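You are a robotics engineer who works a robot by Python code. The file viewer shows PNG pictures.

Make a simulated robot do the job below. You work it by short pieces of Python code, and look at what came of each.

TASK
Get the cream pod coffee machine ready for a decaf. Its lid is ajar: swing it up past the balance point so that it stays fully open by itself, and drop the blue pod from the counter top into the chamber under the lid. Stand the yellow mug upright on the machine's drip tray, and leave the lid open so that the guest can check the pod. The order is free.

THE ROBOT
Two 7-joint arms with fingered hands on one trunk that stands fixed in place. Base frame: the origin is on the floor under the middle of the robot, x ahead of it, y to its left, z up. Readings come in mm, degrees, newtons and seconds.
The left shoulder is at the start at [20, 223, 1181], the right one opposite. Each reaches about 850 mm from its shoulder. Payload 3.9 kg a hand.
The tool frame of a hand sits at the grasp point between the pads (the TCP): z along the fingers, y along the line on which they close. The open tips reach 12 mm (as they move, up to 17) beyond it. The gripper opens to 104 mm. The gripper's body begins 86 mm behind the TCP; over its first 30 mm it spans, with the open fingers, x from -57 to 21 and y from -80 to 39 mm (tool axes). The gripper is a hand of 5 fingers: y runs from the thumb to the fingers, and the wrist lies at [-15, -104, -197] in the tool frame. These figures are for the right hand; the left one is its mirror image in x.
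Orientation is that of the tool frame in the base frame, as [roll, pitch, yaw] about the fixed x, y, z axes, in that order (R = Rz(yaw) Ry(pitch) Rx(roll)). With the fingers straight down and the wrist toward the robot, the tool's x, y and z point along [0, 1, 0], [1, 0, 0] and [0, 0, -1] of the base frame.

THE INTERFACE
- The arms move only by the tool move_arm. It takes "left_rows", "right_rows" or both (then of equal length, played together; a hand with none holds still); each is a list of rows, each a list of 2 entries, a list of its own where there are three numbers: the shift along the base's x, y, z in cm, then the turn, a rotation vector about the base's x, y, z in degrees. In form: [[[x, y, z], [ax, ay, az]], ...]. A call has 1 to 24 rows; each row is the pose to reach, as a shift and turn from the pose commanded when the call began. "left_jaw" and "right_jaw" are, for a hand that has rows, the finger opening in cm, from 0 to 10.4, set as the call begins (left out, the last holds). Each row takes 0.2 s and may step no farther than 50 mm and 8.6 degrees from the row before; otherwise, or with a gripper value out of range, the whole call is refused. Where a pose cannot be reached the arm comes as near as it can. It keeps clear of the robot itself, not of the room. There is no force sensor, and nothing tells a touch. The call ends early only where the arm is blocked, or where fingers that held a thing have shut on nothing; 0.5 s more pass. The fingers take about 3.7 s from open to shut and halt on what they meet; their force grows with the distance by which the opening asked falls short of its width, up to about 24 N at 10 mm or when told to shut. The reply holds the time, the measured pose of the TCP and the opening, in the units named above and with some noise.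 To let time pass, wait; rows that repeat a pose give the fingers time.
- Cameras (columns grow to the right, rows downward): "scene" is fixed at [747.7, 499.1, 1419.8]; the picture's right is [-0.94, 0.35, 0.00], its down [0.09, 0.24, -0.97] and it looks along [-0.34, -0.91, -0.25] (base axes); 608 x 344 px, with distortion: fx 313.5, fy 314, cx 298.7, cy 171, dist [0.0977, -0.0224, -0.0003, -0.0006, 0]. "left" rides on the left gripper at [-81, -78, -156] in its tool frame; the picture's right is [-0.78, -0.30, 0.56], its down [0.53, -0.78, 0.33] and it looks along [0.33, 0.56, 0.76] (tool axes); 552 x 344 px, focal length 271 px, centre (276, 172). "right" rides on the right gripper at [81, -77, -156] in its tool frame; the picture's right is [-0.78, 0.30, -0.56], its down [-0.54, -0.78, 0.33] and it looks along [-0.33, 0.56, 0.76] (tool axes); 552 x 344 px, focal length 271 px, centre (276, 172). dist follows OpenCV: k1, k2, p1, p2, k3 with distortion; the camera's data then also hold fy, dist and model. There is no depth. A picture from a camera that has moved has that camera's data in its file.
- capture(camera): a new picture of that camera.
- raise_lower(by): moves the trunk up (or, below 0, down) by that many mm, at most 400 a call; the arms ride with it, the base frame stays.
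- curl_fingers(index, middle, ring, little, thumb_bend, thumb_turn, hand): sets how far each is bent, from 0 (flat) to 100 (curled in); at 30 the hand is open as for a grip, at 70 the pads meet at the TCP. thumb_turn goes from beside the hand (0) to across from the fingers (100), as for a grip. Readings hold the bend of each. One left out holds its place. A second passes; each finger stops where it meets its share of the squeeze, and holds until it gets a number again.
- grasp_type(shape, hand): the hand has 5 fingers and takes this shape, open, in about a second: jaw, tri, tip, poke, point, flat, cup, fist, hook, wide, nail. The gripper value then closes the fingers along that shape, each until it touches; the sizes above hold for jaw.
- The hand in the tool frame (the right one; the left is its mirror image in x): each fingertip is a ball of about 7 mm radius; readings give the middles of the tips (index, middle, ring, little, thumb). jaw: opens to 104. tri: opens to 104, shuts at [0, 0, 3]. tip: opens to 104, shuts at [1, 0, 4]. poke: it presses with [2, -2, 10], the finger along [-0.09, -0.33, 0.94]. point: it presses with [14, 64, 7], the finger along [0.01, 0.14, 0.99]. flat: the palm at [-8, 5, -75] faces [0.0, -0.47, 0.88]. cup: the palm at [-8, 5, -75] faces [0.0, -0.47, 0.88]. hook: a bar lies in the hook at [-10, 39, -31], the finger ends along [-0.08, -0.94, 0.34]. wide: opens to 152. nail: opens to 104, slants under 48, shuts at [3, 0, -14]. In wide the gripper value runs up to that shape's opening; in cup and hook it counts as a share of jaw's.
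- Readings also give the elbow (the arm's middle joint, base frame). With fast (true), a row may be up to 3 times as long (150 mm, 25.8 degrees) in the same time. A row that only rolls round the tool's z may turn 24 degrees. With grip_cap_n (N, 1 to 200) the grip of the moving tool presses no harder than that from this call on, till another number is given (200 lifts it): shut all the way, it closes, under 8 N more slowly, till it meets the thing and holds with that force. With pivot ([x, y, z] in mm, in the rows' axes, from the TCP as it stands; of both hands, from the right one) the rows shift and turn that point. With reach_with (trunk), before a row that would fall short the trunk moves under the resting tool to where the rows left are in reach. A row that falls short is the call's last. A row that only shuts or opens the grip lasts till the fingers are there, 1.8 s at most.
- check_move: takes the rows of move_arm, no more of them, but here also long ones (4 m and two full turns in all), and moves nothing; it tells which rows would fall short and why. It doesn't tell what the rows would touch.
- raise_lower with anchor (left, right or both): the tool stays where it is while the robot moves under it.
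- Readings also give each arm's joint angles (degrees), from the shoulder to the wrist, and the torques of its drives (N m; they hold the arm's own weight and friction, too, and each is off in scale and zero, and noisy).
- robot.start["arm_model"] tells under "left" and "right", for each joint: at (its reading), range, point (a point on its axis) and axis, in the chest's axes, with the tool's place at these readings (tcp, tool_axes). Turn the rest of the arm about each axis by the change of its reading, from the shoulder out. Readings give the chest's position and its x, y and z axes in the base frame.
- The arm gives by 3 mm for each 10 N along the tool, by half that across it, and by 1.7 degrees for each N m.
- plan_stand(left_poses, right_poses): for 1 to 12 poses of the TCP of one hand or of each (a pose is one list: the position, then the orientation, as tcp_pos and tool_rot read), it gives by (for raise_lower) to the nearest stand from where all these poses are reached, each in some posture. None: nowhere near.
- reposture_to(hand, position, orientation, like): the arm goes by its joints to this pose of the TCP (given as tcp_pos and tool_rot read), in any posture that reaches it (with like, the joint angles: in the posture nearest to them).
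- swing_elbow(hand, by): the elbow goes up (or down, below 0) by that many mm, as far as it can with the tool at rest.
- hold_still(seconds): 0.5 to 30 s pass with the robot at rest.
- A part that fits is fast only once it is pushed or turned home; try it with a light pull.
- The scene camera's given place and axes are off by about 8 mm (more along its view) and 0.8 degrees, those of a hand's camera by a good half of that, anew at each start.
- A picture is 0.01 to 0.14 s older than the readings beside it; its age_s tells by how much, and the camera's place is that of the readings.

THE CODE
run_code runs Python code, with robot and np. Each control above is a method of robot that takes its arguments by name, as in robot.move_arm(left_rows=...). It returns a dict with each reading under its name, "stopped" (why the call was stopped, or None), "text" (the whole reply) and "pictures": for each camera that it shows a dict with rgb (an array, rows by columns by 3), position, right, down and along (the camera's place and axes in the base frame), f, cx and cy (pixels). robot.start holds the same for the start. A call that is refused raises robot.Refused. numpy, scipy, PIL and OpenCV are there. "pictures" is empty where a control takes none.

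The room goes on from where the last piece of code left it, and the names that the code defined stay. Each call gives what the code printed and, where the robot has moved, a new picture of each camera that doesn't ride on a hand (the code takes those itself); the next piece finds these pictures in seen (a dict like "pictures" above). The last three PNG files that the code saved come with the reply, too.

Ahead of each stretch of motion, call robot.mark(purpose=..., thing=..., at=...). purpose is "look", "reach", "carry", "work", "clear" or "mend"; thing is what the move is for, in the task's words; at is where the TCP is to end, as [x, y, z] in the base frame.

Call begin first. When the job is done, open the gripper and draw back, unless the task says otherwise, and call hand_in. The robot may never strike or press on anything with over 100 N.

Request:
begin()

```text
The code runs in /workdir/runs/start0.
time_s: 0.0
left_tcp_pos: [298.2, -37.6, 1457.0]
left_tool_rot: [179.9, -0.1, 90.0]
left_finger_gap: 103.9
left_shape: jaw
left_bend: [30.0, 30.0, 30.0, 30.0, 30.0, 97.0]
left_fingertips: [[-5.6, 57.3, 3.4], [10.6, 59.0, 4.3], [28.3, 59.3, -0.1], [43.1, 57.1, -18.8], [0.2, -58.9, 1.6]]
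left_joint angles: [153.2, 3.0, -74.5, 62.1, 105.3, -115.2, 66.0]
left_joint torques: [8.4, 4.29, 2.13, -3.32, -0.6, 0.36, 0.06]
left_elbow: [175.2, 222.2, 1470.7]
right_tcp_pos: [292.7, -434.8, 1458.0]
right_tool_rot: [179.9, 0.0, 89.9]
right_finger_gap: 103.6
right_shape: jaw
right_bend: [30.0, 30.0, 30.0, 30.0, 30.0, 97.0]
right_fingertips: [[5.8, 57.4, 3.5], [-11.4, 58.8, 4.3], [-28.6, 59.4, 0.0], [-42.8, 57.6, -18.7], [-0.4, -59.4, 2.1]]
right_joint angles: [11.3, 135.6, 31.6, 65.2, 128.1, -101.6, 2.7]
right_joint torques: [3.34, 10.61, 3.3, -2.77, -0.05, 0.72, 0.0]
right_elbow: [-4.1, -444.5, 1421.4]
trunk travel left (down, up): [-296.0, 95.0]
chest position: [-20.8, -3.0, 1179.9]
chest axes: [[0.9994, 0.0001, -0.0336], [0.0, 1.0, 0.002], [0.0336, -0.002, 0.9994]]
at 0 s; pictures: scene
```

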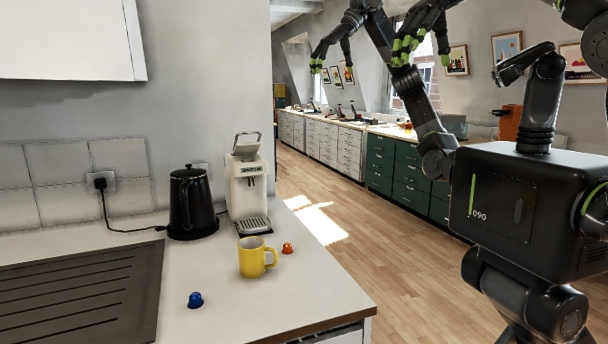

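```python
from PIL import Image
import cv2, json
print(robot.start.keys())
def up(rgb,name,s=2,box=None):
    im=Image.fromarray(rgb)
    if box: im=im.crop(box)
    im=im.resize((int(im.width*s),int(im.height*s)),Image.BICUBIC); im.save(name)
P={}
for c in ['scene','left','right']:
    r=robot.capture(camera=c); p=r['pictures'][c]; P[c]=p
    print(c,{k:v for k,v in p.items() if k!='rgb'})
    up(p['rgb'],c+'.png',2.5)
print(json.dumps(robot.start['arm_model']))
```

```text
dict_keys(['stopped', 'text', 'time_s', 'left_tcp_pos', 'left_tool_rot', 'left_finger_gap', 'left_shape', 'left_bend', 'left_fingertips', 'left_joint angles', 'left_joint torques', 'left_elbow', 'right_tcp_pos', 'right_tool_rot', 'right_finger_gap', 'right_shape', 'right_bend', 'right_fingertips', 'right_joint angles', 'right_joint torques', 'right_elbow', 'trunk travel left (down, up)', 'chest position', 'chest axes', 'pictures', 'arm_model'])
scene {'position': array([ 747.7,  499.1, 1419.8]), 'right': array([-0.9374,  0.3483,  0.    ]), 'down': array([ 0.0881,  0.2372, -0.9675]), 'along': array([-0.3369, -0.9069, -0.253 ]), 'f': 313.5, 'cx': 298.7, 'cy': 171.0, 'fy': 314.0, 'dist': array([ 0.0977, -0.0224, -0.0003, -0.0006,  0.    ]), 'model': 'radial', 'age_s': 0.105}
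left {'position': array([ 220.7, -118.5, 1612.7]), 'right': array([-0.295 , -0.7764, -0.557 ]), 'down': array([-0.776 ,  0.5348, -0.3345]), 'along': array([ 0.5575,  0.3335, -0.7602]), 'f': 270.6, 'cx': 276.0, 'cy': 172.0, 'age_s': 0.129}
right {'position': array([ 216. , -351.9, 1614.4]), 'right': array([ 0.2941, -0.7779,  0.5554]), 'down': array([-0.7774, -0.5328, -0.3345]), 'along': array([ 0.5561, -0.3334, -0.7613]), 'f': 270.6, 'cx': 276.0, 'cy': 172.0, 'age_s': 0.112}
{"left": {"at": [153.22, 3.0, -74.45, 62.07, 105.3, -115.17, 65.96], "range": [[-66.0, 170.0], [-23.0, 147.0], [-147.0, 147.0], [2.0, 144.0], [-164.0, 164.0], [-115.0, 115.0], [-172.0, 172.0]], "point": [[40.8, 155.9, 0.3], [40.8, 225.4, 0.2], [85.1, 230.7, 87.8], [184.1, 223.8, 295.5], [196.0, 154.0, 364.4], [200.1, -15.5, 480.7], [234.6, -15.7, 437.9]], "axis": [[-0.0001, -1.0, 0.002], [-0.8924, 0.0009, 0.4512], [-0.4506, -0.054, -0.8911], [0.866, -0.2686, -0.4217], [-0.0197, 0.8244, -0.5656], [-0.7104, -0.4096, -0.5724], [-0.6284, 0.0027, 0.7779]], "slides": [false, false, false, false, false, false, false], "tcp": [311.1, -31.2, 287.1], "tool_axes": [[-0.0003, 1.0, -0.0037], [0.9994, 0.0004, 0.0337], [0.0337, -0.0037, -0.9994]]}, "right": {"at": [11.35, 135.64, 31.56, 65.16, 128.06, -101.6, 2.7], "range": [[-66.0, 170.0], [-23.0, 147.0], [-147.0, 147.0], [2.0, 144.0], [-164.0, 164.0], [-115.0, 115.0], [-172.0, 172.0]], "point": [[40.8, -151.2, 0.9], [40.8, -220.7, 1.1], [27.0, -289.3, 70.1], [10.1, -441.8, 241.7], [62.6, -453.1, 324.7], [193.0, -443.3, 483.4], [227.6, -443.5, 440.6]], "axis": [[-0.0001, -1.0, 0.002], [-0.9806, -0.0003, -0.196], [-0.1402, -0.6978, 0.7025], [-0.6299, 0.6102, 0.4804], [0.6343, 0.0473, 0.7716], [0.0356, -0.9989, 0.032], [0.6289, -0.0025, -0.7775]], "slides": [false, false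, false, false, false, false, false], "tcp": [304.2, -428.9, 289.8], "tool_axes": [[0.0011, 1.0, -0.0023], [0.9994, -0.001, 0.0344], [0.0344, -0.0024, -0.9994]]}}
at 0 s; pictures: scene.png, left.png, right.png
```

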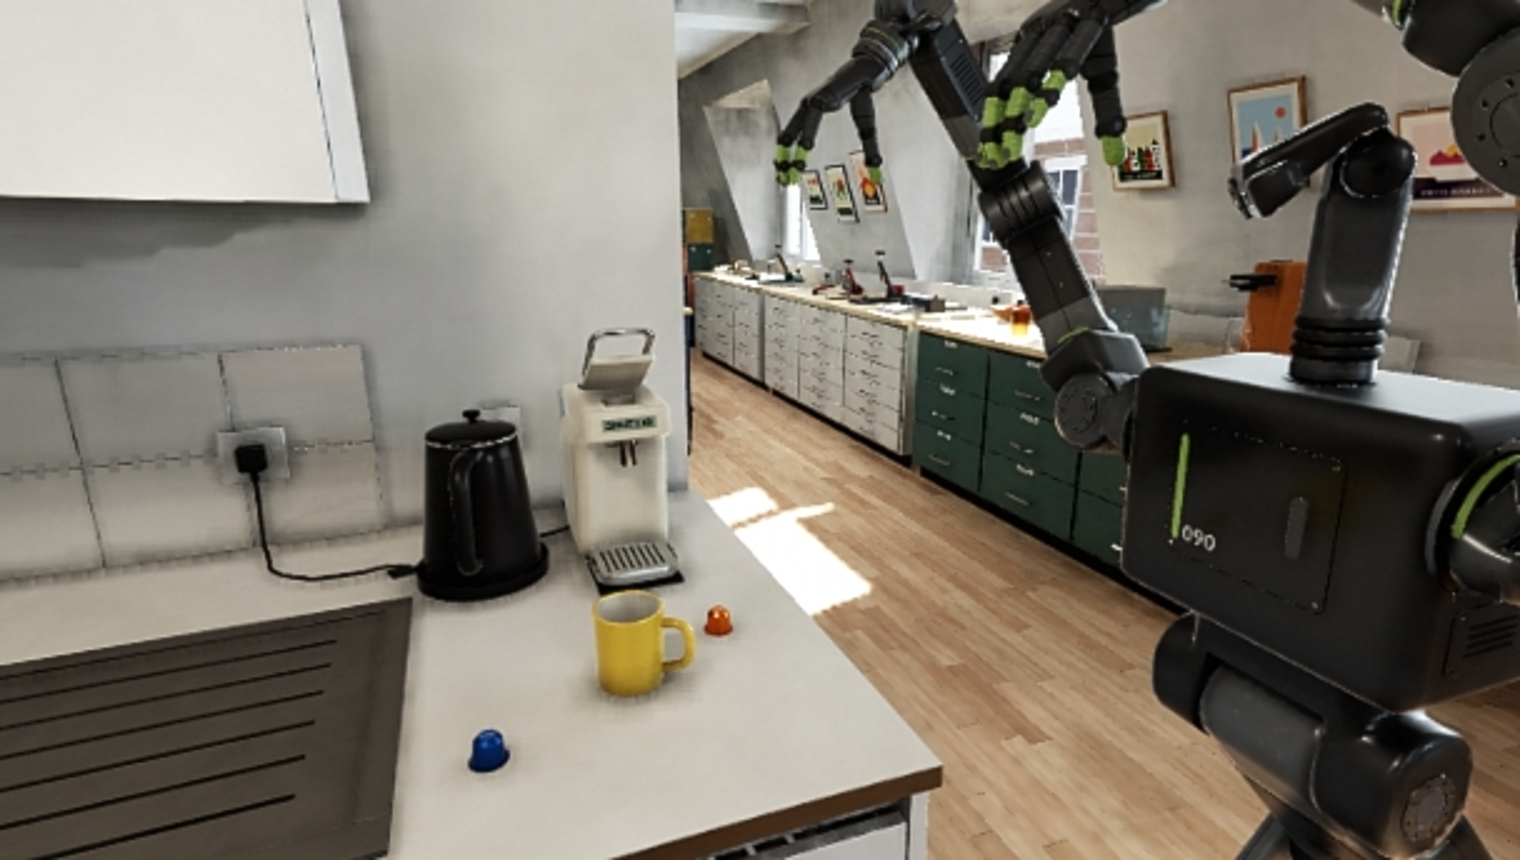

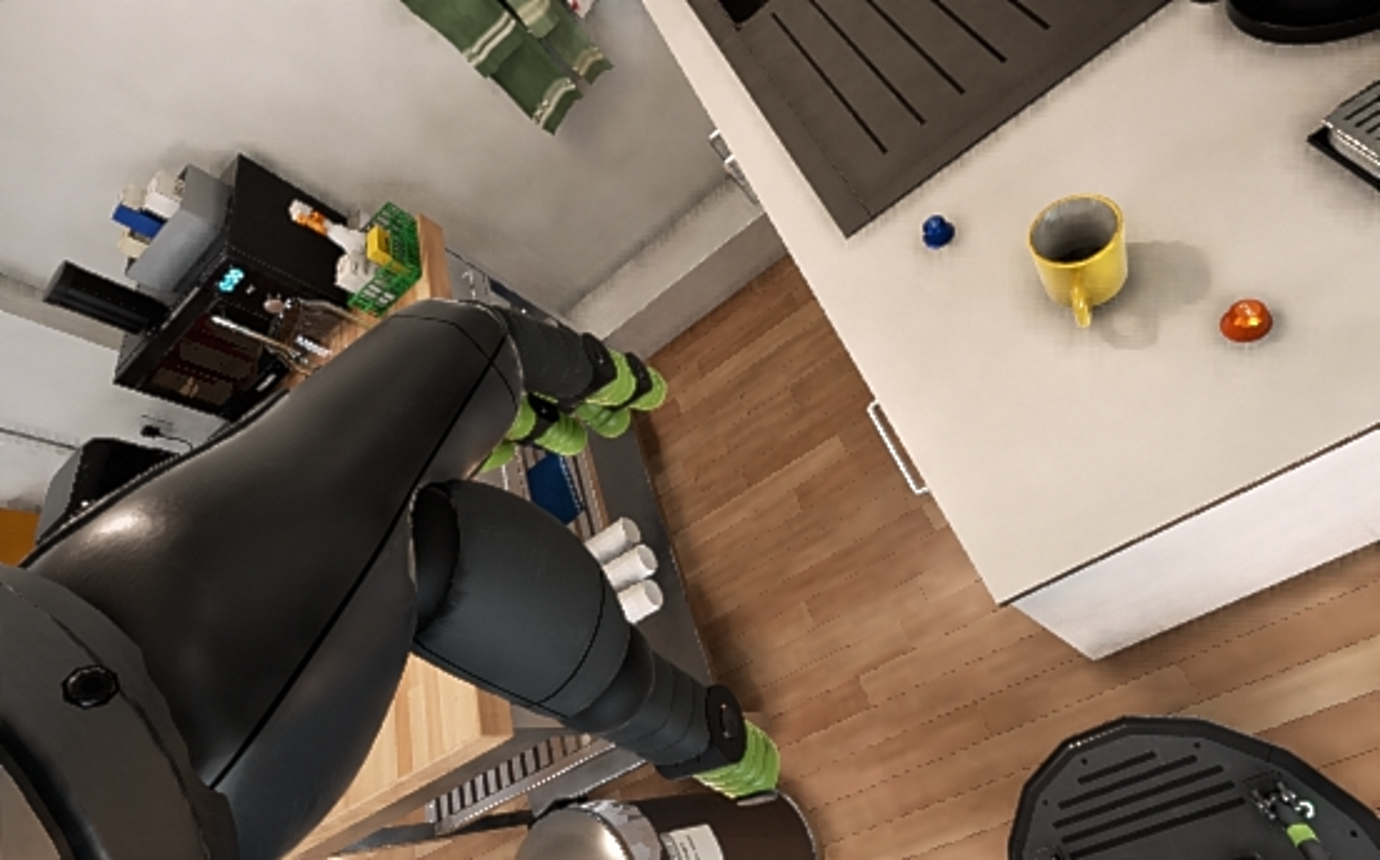

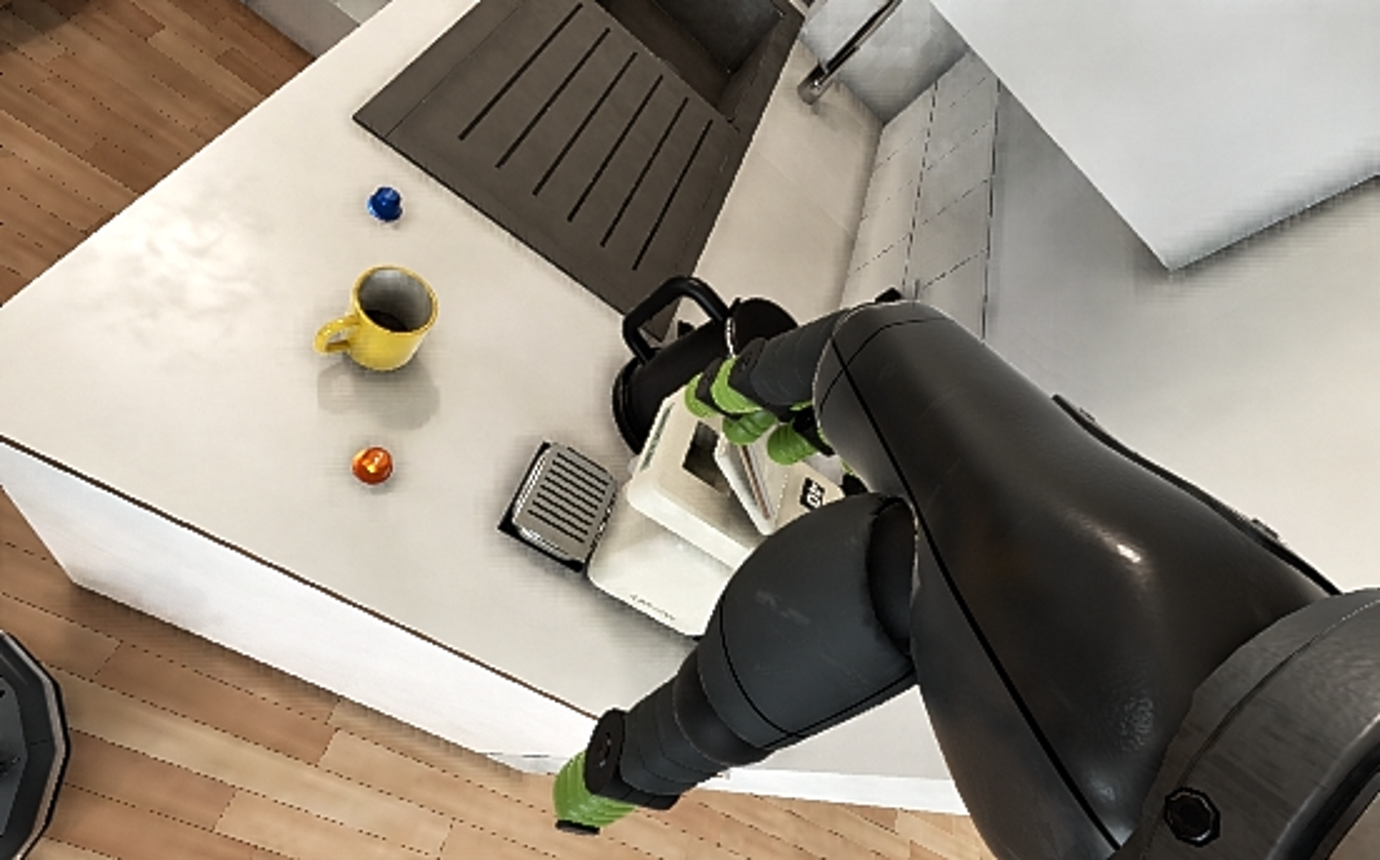

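```python
def cap(c,n=6):
    acc=[]
    for i in range(n):
        r=robot.capture(camera=c); p=r['pictures'][c]; acc.append(p['rgb'].astype(float))
    p=dict(p); p['rgb']=np.clip(np.mean(acc,0),0,255).astype(np.uint8); return p
from PIL import ImageDraw
def zoom(p,name,box,s=8,pts=None,grid=10):
    im=Image.fromarray(p['rgb']).crop(box)
    im=im.resize((im.width*s,im.height*s),Image.BICUBIC)
    d=ImageDraw.Draw(im)
    if grid:
        for x in range((box[0]//grid+1)*grid,box[2],grid):
            X=(x-box[0]+0.5)*s; d.line([(X,0),(X,8)],fill=(255,0,0)); d.text((X+2,8),str(x),fill=(255,0,0))
        for y in range((box[1]//grid+1)*grid,box[3],grid):
            Y=(y-box[1]+0.5)*s; d.line([(0,Y),(8,Y)],fill=(255,0,0)); d.text((10,Y-5),str(y),fill=(255,0,0))
    if pts is not None:
        for q in pts:
            X=(q[0]-box[0]+0.5)*s;Y=(q[1]-box[1]+0.5)*s
            d.ellipse([X-1.5,Y-1.5,X+1.5,Y+1.5],fill=(255,0,255))
    im.save(name)
def ray(p,uv):
    if 'dist' in p:
        K=np.array([[p['f'],0,p['cx']],[0,p.get('fy',p['f']),p['cy']],[0,0,1]])
        x,y=cv2.undistortPoints(np.array([[uv]],float),K,np.array(p['dist']))[0,0]
    else:
        x=(uv[0]-p['cx'])/p['f'];y=(uv[1]-p['cy'])/p['f']
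    d=x*p['right']+y*p['down']+p['along']; return np.array(p['position'],float),d/np.linalg.norm(d)
def proj(p,X):
    X=np.atleast_2d(np.array(X,float))-p['position']
    c=np.stack([X@p['right'],X@p['down'],X@p['along']],1)
    K=np.array([[p['f'],0,p['cx']],[0,p.get('fy',p['f']),p['cy']],[0,0,1]])
    return cv2.projectPoints(c,np.zeros(3),np.zeros(3),K,np.array(p.get('dist',np.zeros(5)),float))[0][:,0]
def onz(p,uv,z):
    o,d=ray(p,uv); return o+d*(z-o[2])/d[2]
def tri(*obs):
    A=np.zeros((3,3));b=np.zeros(3);R=[]
    for p,uv in obs:
        o,d=ray(p,uv);M=np.eye(3)-np.outer(d,d);A+=M;b+=M@o;R.append((o,M))
    X=np.linalg.solve(A,b); return X.round(1),[round(float(np.linalg.norm(M@(X-o))),1) for o,M in R]
S0=cap('scene',10);L0=cap('left');R0=cap('right')
zoom(S0,'a.png',(205,120,305,250),8)
zoom(R0,'b.png',(190,130,360,270),7)
zoom(S0,'c.png',(175,225,305,320),9)
print(robot.capture(camera='scene')['time_s'])
```

```text
Traceback (most recent call last):
  File "code2", line 45, in <module>
    print(robot.capture(camera='scene')['time_s'])
          ~~~~~~~~~~~~~~~~~~~~~~~~~~~~~^^^^^^^^^^
KeyError: 'time_s'
at 0 s; pictures: a.png, b.png, c.png
```

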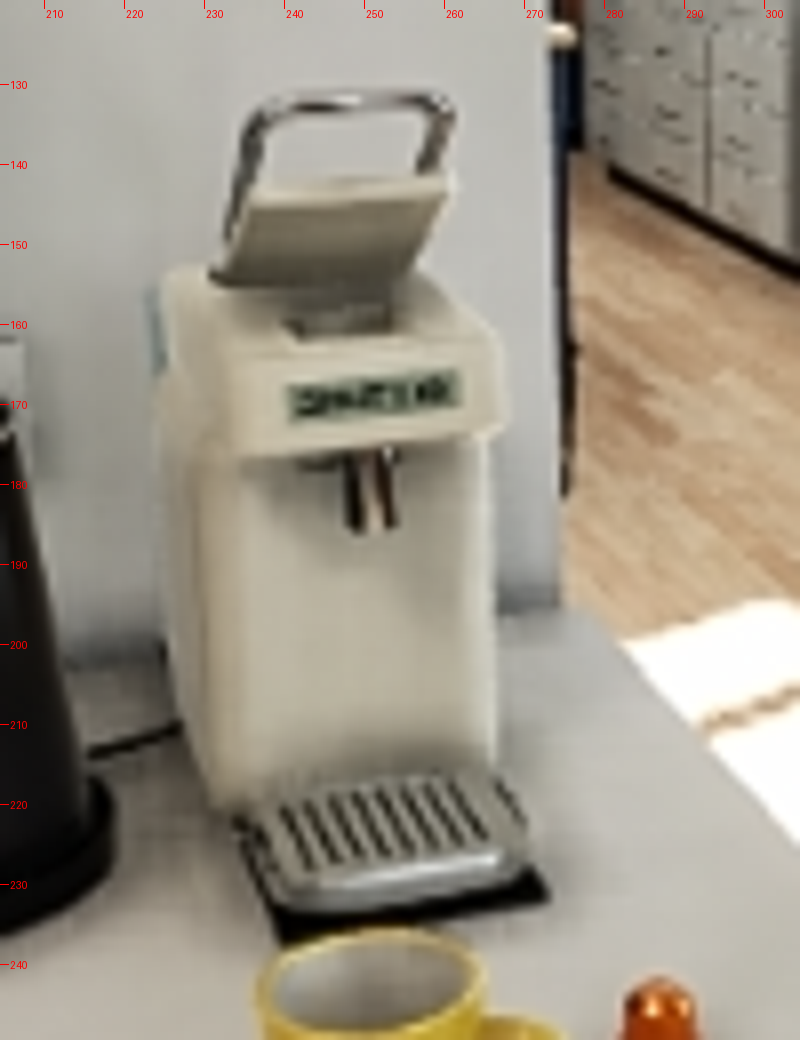

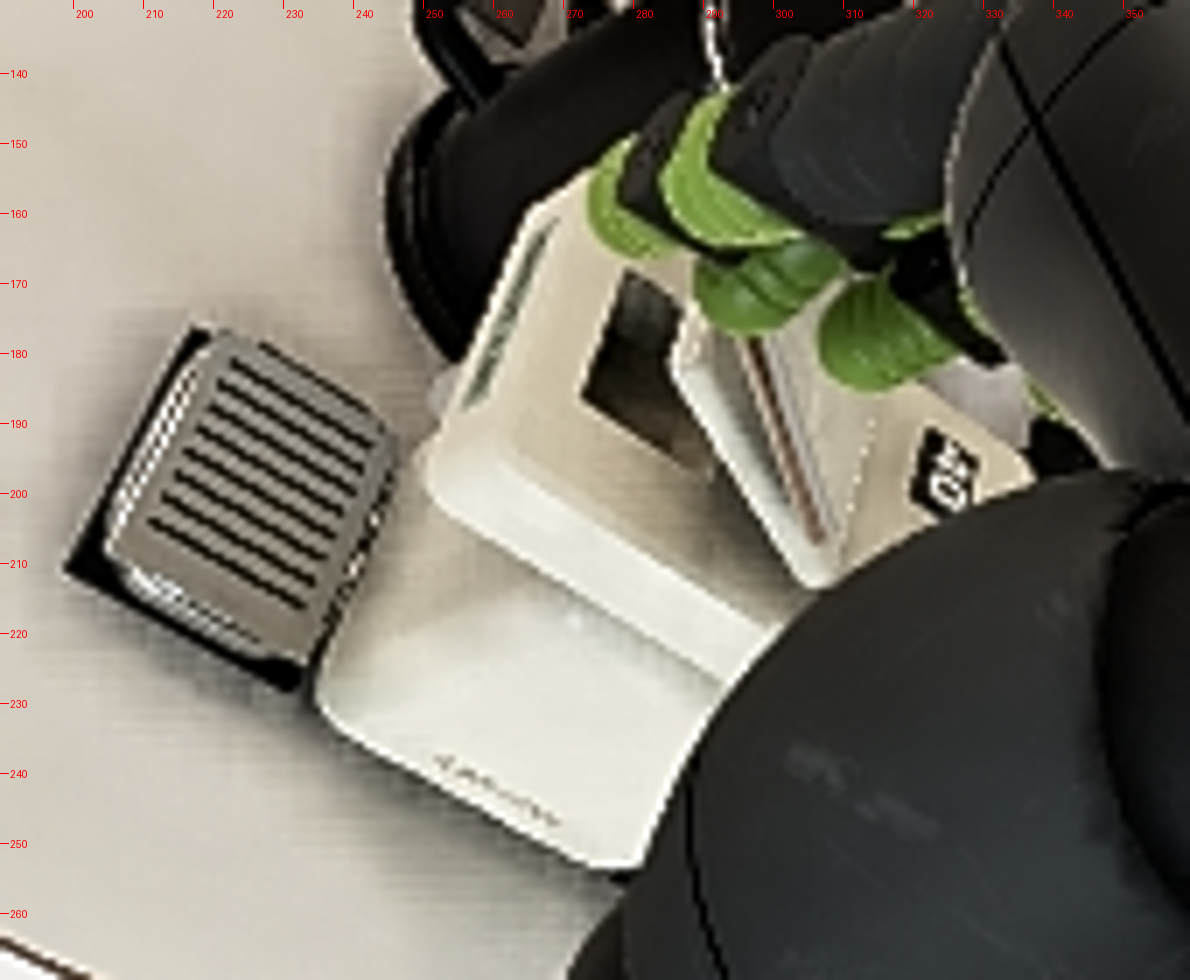

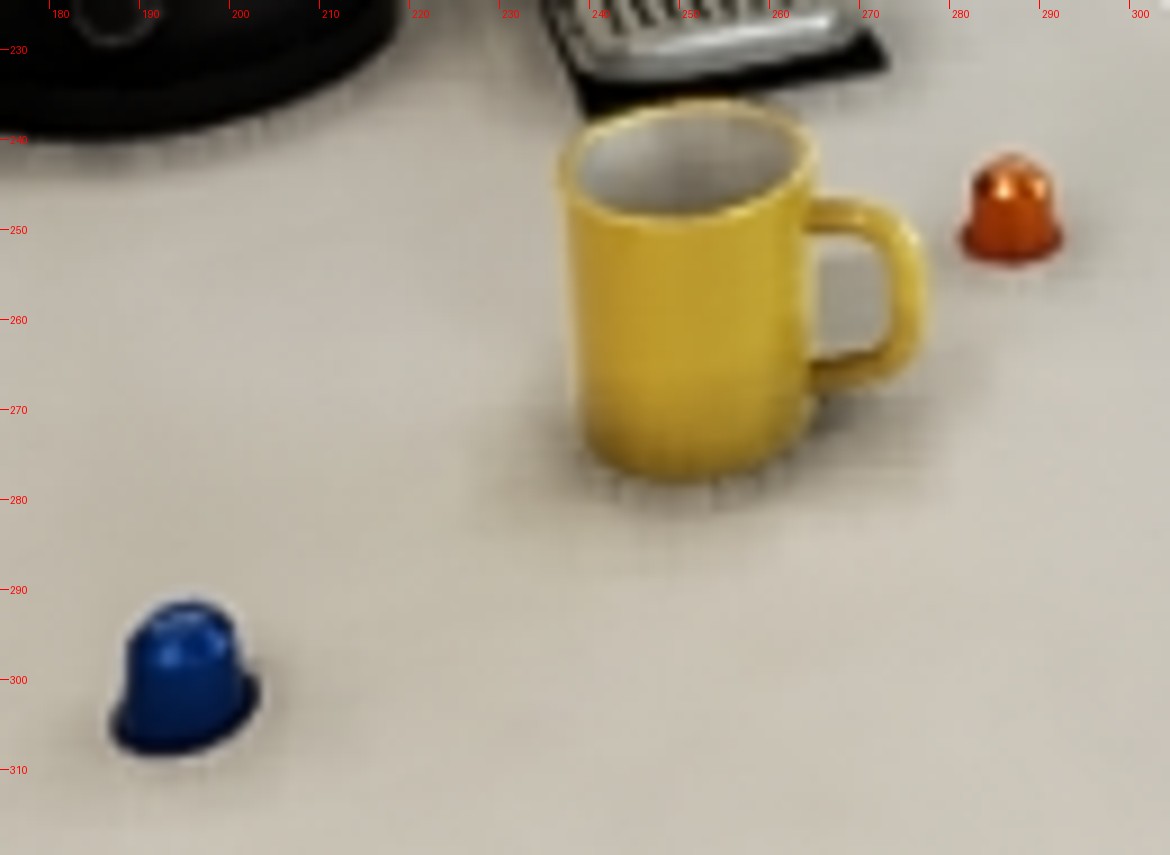

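```python
zoom(L0,'a.png',(330,30,552,150),6)
zoom(R0,'b.png',(115,35,215,205),7)
zoom(S0,'c.png',(140,190,400,344),5)
```

```text
at 0 s; pictures: a.png, b.png, c.png
```

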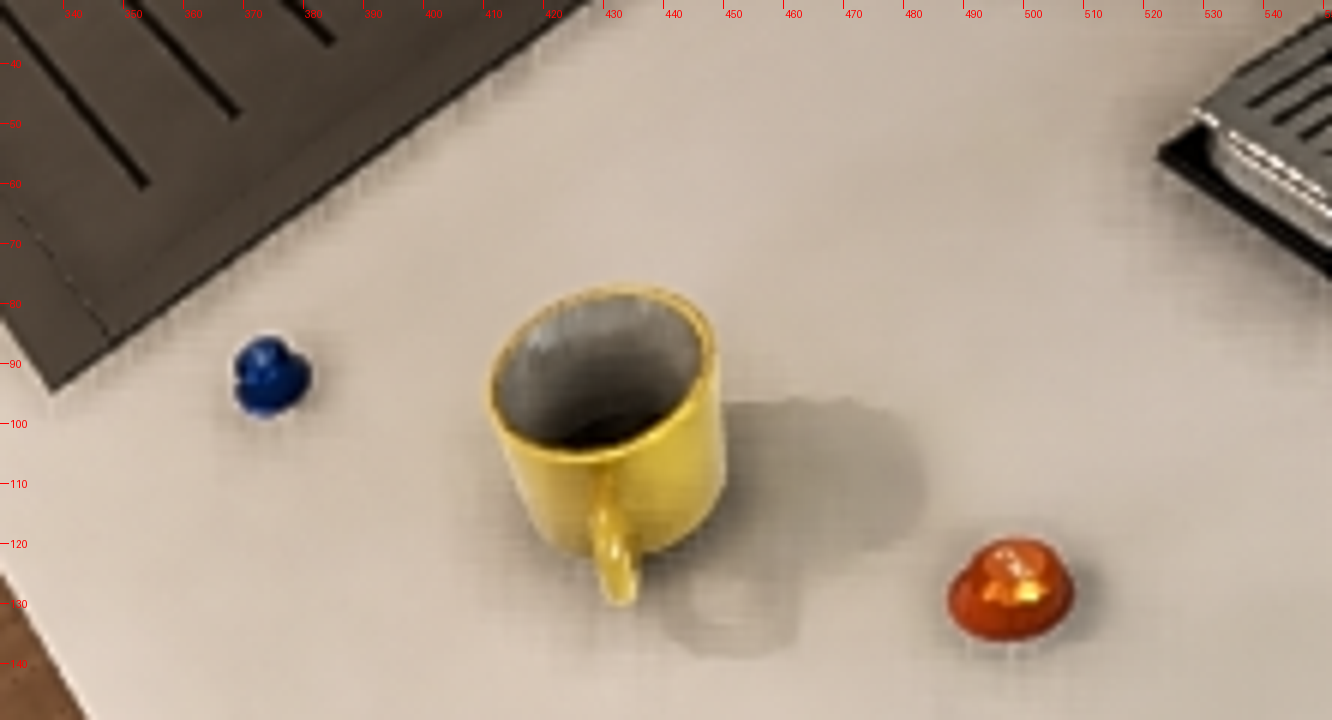

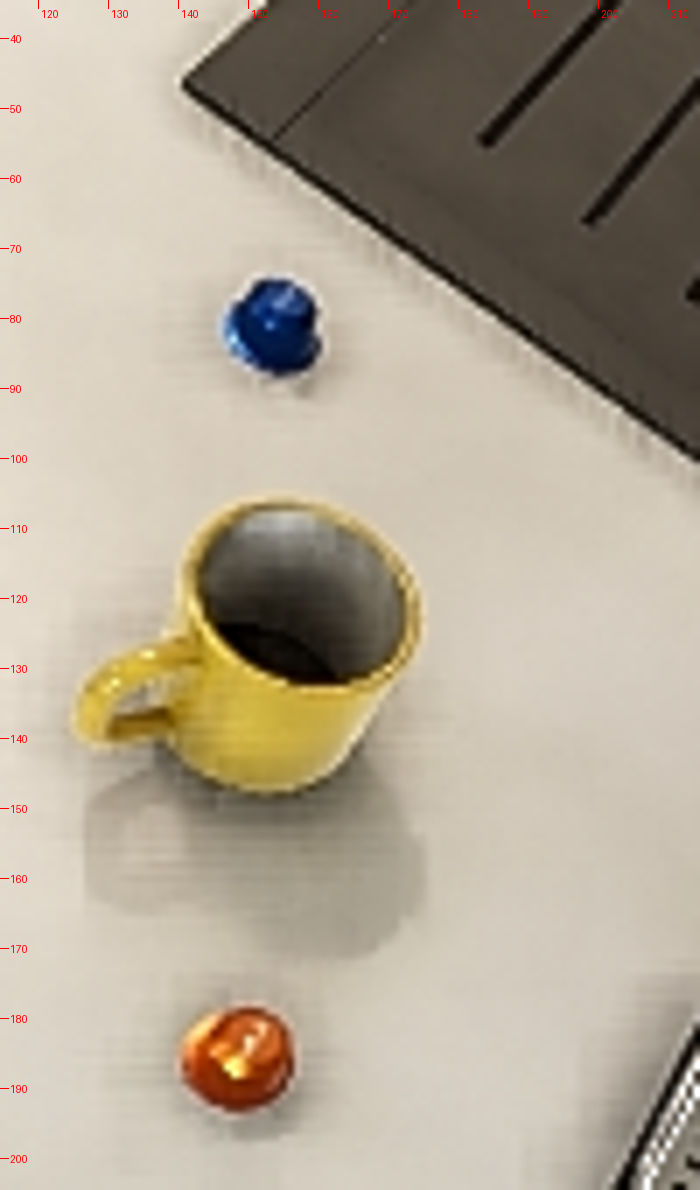

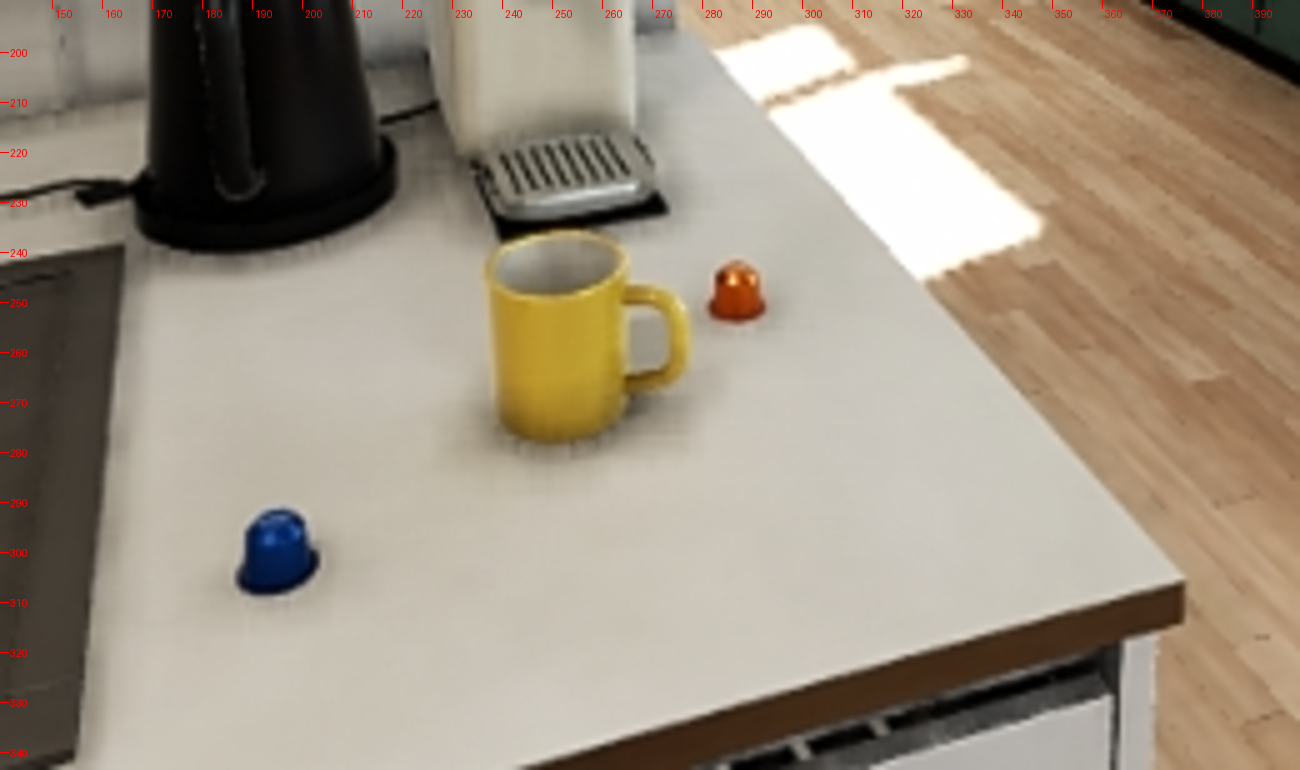

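```python
from scipy.spatial.transform import Rotation as Rot
obs={
'sink':[(S0,(154.5,341.5)),(L0,(338,94.5)),(R0,(140.3,46.5))],
'corner':[(S0,(376.3,305.7)),(L0,(399.5,241.5))],
'blue':[(S0,(195,303)),(L0,(375,93)),(R0,(153.4,82.3))],
'orange':[(S0,(286.8,251)),(L0,(498,128.8)),(R0,(148.4,186.3))],
'mugtop':[(S0,(250.7,242.3)),(L0,(430,91.6)),(R0,(157.5,119.3))],
'trayA':[(S0,(239.3,238)),(L0,(522.3,55.6)),(R0,(217,176.3))],
'trayB':[(S0,(273,232)),(R0,(198.5,211))],
'slot1':[(S0,(117,318.7)),(L0,(353.5,60.3)),(R0,(183.8,55.2))],
'slot2':[(S0,(121,303)),(L0,(369,48.8)),(R0,(198.3,66.2))],
'chA':[(S0,(241.5,162.2)),(R0,(279,168))],
'chB':[(S0,(254.5,161.2)),(R0,(272.6,186.3))],
}
for k,v in obs.items(): print(k,tri(*v))
def Rm(rpy): return Rot.from_euler('xyz',rpy,degrees=True).as_matrix()
st=robot.start
def tips(st,h): return np.array(st[h+'_tcp_pos'])+np.array(st[h+'_fingertips'])@Rm(st[h+'_tool_rot']).T
zoom(S0,'a.png',(300,20,470,90),8,pts=np.vstack([proj(S0,tips(st,'left')),proj(S0,tips(st,'right'))]))
zoom(L0,'b.png',(170,120,420,344),5,pts=proj(L0,tips(st,'left')))
zoom(R0,'c.png',(200,120,370,344),5,pts=proj(R0,tips(st,'right')))
```

```text
sink (array([ 827.8, -114.5,  924.2]), [0.7, 9.1, 9.0])
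corner (array([356.8, -43.4, 927.4]), [4.0, 4.0])
blue (array([ 747.7, -202.1,  924.8]), [1.4, 7.8, 9.1])
orange (array([ 471.9, -347.7,  928.6]), [1.0, 6.8, 7.5])
mugtop (array([ 595.2, -281.5, 1012.7]), [2.3, 5.1, 7.3])
trayA (array([ 594.2, -485.5,  929.1]), [2.4, 4.9, 7.0])
trayB (array([ 474.3, -486.4,  929.7]), [4.0, 4.0])
slot1 (array([ 906.4, -213.3,  925.1]), [1.2, 8.6, 9.8])
slot2 (array([ 906. , -267.5,  925.3]), [2.2, 7.8, 9.8])
chA (array([ 560.8, -552.8, 1171.7]), [6.6, 6.6])
chB (array([ 513.9, -555.2, 1170.4]), [8.0, 8.0])
at 0 s; pictures: a.png, b.png, c.png
```

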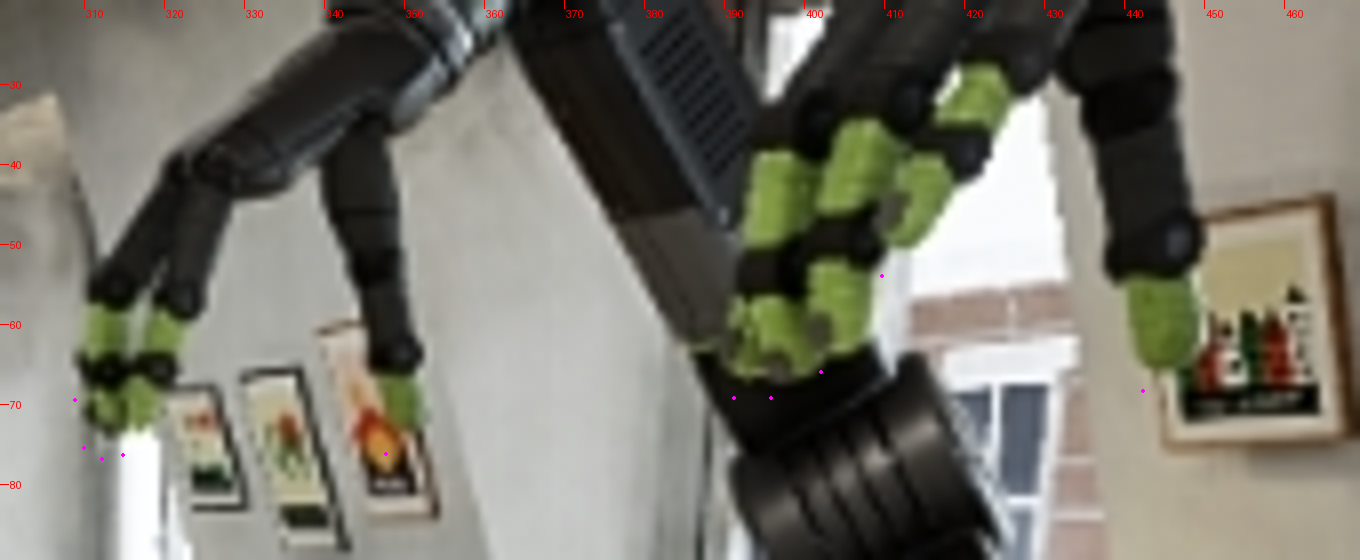

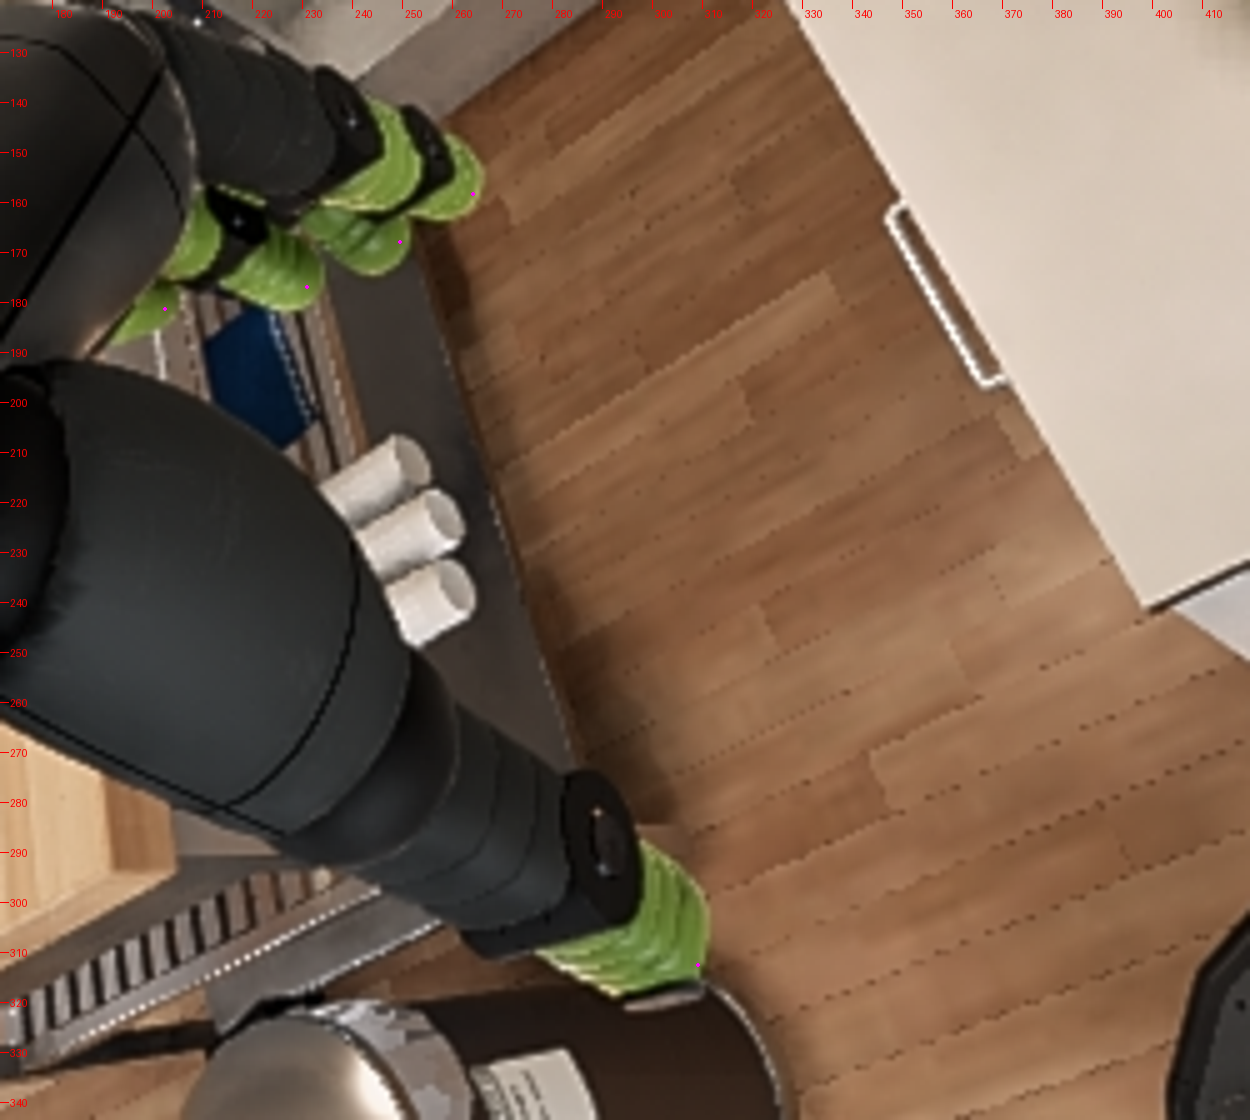

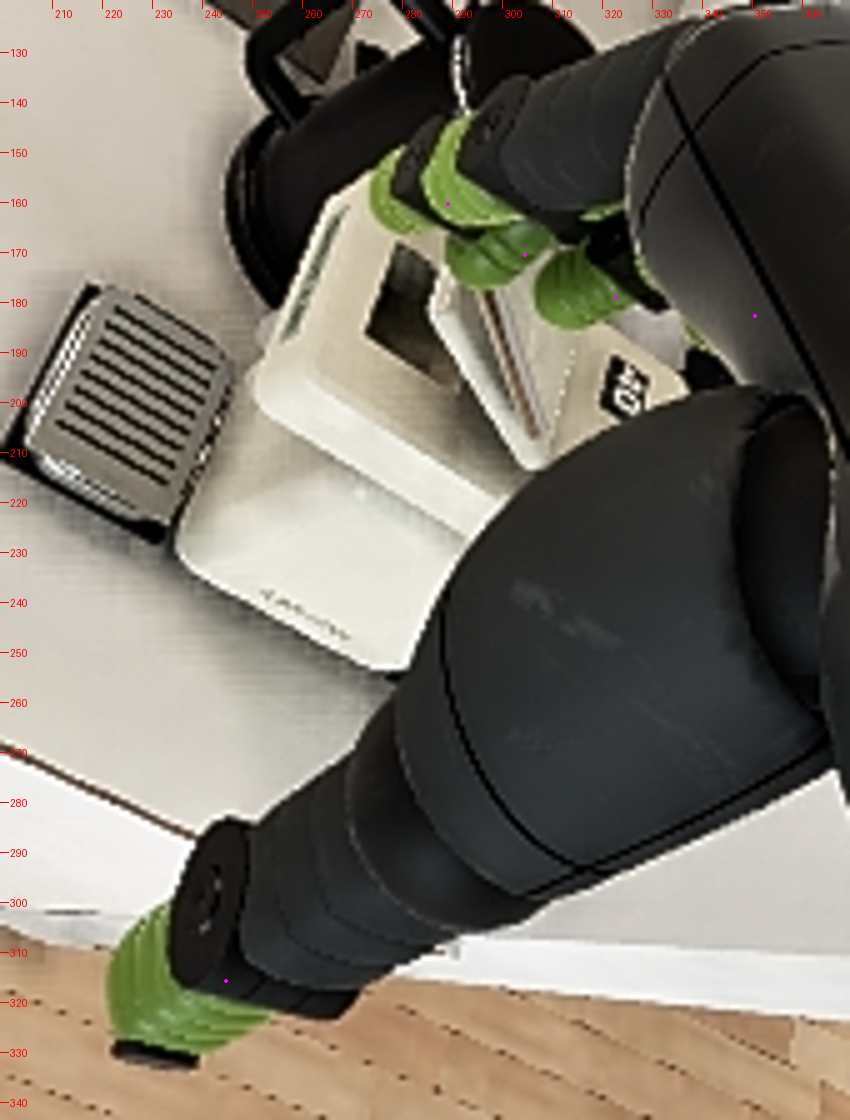

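```python
from scipy.optimize import least_squares
S0['cam']='scene';L0['cam']='left';R0['cam']='right'
_cap=cap
def cap(c,n=6):
    acc=[];ps=[]
    for i in range(n):
        r=robot.capture(camera=c); p=r['pictures'][c]; acc.append(p['rgb'].astype(float)); ps.append(p)
    p=dict(p); p['rgb']=np.clip(np.mean(acc,0),0,255).astype(np.uint8); p['cam']=c
    for k in ['position','right','down','along']: p[k]=np.mean([q[k] for q in ps],0)
    return p
CAL={c:np.zeros(6) for c in ['scene','left','right']}
def cor(p,cal=None):
    v=(cal or CAL)[p['cam']]
    A=np.stack([p['right'],p['down'],p['along']],1)
    q=dict(p); q['position']=p['position']+A@v[:3]
    B=A@Rot.from_rotvec(v[3:],degrees=True).as_matrix()
    q['right'],q['down'],q['along']=B.T
    return q
tl=tips(st,'left');tr=tips(st,'right')
known=[(S0,tl[4],(444.8,61.8),.7),(S0,tr[4],(350,70.9),.7),(S0,tl[3],(412,47),1),(S0,tl[2],(404,60),1),(S0,tl[1],(397.5,63.4),1),(S0,tr[0],(317.2,71),.7),
(L0,tl[0],(257.8,155),1.5),(L0,tl[1],(243.5,166.2),1.5),(L0,tl[2],(226,173.5),1.5),(L0,tl[4],(299.5,305.5),2.5),
(R0,tr[0],(282,157.8),1.5),(R0,tr[1],(296.6,169.2),1.5),(R0,tr[2],(314.7,177.1),1.5),(R0,tr[4],(233,317.5),2.5)]
flat={'sink':1,'corner':0,'blue':1,'orange':1,'slot1':2,'slot2':2}
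def BA(verbose=True):
    names=list(obs); X0=np.array([tri(*[(cor(p),uv) for p,uv in obs[k]])[0] for k in names])
    def un(x): return {'scene':x[0:6],'left':x[6:12],'right':x[12:18]},x[18],x[19:].reshape(-1,3)
    def f(x):
        cal,z,X=un(x); r=[]
        for c,s in [('scene',1),('left',.6),('right',.6)]:
            r+=list(cal[c][:3]/(np.array([6,6,9])*s))+list(cal[c][3:]/(0.6*s))
        for k,Xk in zip(names,X):
            for p,uv in obs[k]: r+=list((proj(cor(p,cal),Xk)[0]-uv)/0.6)
            if k in flat: r.append((Xk[2]-z-flat[k])/1.5)
        for p,Xk,uv,s in known: r+=list((proj(cor(p,cal),Xk)[0]-uv)/s)
        return np.array(r)
    x0=np.r_[CAL['scene'],CAL['left'],CAL['right'],920,X0.ravel()]
    s=least_squares(f,x0,loss='soft_l1',f_scale=2); cal,z,X=un(s.x); CAL.update(cal)
    C=np.linalg.inv(s.jac.T@s.jac); sd=np.sqrt(np.diag(C))
    print('cost',s.cost,'z',z,sd[18]); 
    for c in cal: print(c,cal[c].round(2))
    for i,(k,Xk) in enumerate(zip(names,X)): print(k,Xk.round(1),sd[19+3*i:22+3*i].round(1),[(proj(cor(p),Xk)[0]-uv).round(1).tolist() for p,uv in obs[k]])
    if verbose: print([(p['cam'],(proj(cor(p),Xk)[0]-uv).round(1).tolist()) for p,Xk,uv,s_ in known])
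    return dict(zip(names,X))
PT=BA()
```

```text
cost 11.294432858782358 z 905.929215507473 3.855733836090742
scene [-0.34  2.07 -1.55 -0.79 -0.31  0.13]
left [ 4.15  0.37 -2.59 -0.57  0.21 -0.06]
right [5.46 1.57 2.39 0.11 0.31 0.04]
sink [ 838.1 -117.1  907.2] [4.1 3.1 4. ] [[-0.3, -0.1], [0.2, 0.4], [-0.1, 0.1]]
corner [353.6 -46.8 905.7] [2.4 2.3 3.8] [[-0.2, -0.1], [-0.1, 0.3]]
blue [ 757.3 -206.5  907. ] [3.6 3.  3.9] [[-0.0, 0.1], [0.2, 0.1], [0.0, -0.2]]
orange [ 477.5 -356.4  907. ] [2.4 2.8 3.9] [[-0.2, 0.0], [0.1, 0.0], [-0.1, -0.1]]
mugtop [ 602.5 -287.7  995.7] [2.7 2.5 3.4] [[0.2, -0.0], [-0.4, -0.1], [0.2, 0.4]]
trayA [ 603.  -498.   906.9] [3.  3.6 4.3] [[-0.1, -0.0], [-0.1, -0.3], [-0.3, 0.4]]
trayB [ 483.6 -497.2  908.5] [2.7 3.4 4.3] [[-0.2, -0.1], [-0.1, 0.1]]
slot1 [ 918.8 -217.9  907.9] [4.5 3.4 4. ] [[-0.0, 0.0], [0.4, -0.0], [-0.1, -0.3]]
slot2 [ 919.2 -273.1  907.8] [4.5 3.5 4. ] [[0.2, 0.1], [-0.2, -0.0], [0.3, -0.0]]
chA [ 570.4 -565.  1156.7] [2.7 2.9 3.1] [[0.2, 0.1], [0.1, -0.1]]
chB [ 522.1 -567.6 1154. ] [2.7 2.9 3.3] [[0.8, 0.5], [0.4, -0.3]]
[('scene', [0.1, 0.2]), ('scene', [-0.4, -0.2]), ('scene', [0.1, 0.4]), ('scene', [0.3, -0.3]), ('scene', [0.5, -0.4]), ('scene', [-0.7, -0.1]), ('left', [0.5, 0.3]), ('left', [0.5, -1.5]), ('left', [-0.5, 0.2]), ('left', [0.8, 0.7]), ('right', [-0.9, 0.9]), ('right', [0.2, -0.1]), ('right', [0.6, 0.6]), ('right', [0.3, -1.5])]
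at 0 s; pictures: none, as the robot has not moved
```

```python
S=cor(S0);L=cor(L0);R=cor(R0)
def onp(p,uv,ax,v):
    o,d=ray(p,uv); return (o+d*(v-o[ax])/d[ax]).round(1)
zoom(S0,'a.png',(218,125,275,192),16,grid=5)
zoom(R0,'b.png',(245,150,345,230),13,grid=5)
zoom(R0,'c.png',(190,165,290,260),11,grid=5)
```

```text
at 0 s; pictures: a.png, b.png, c.png
```

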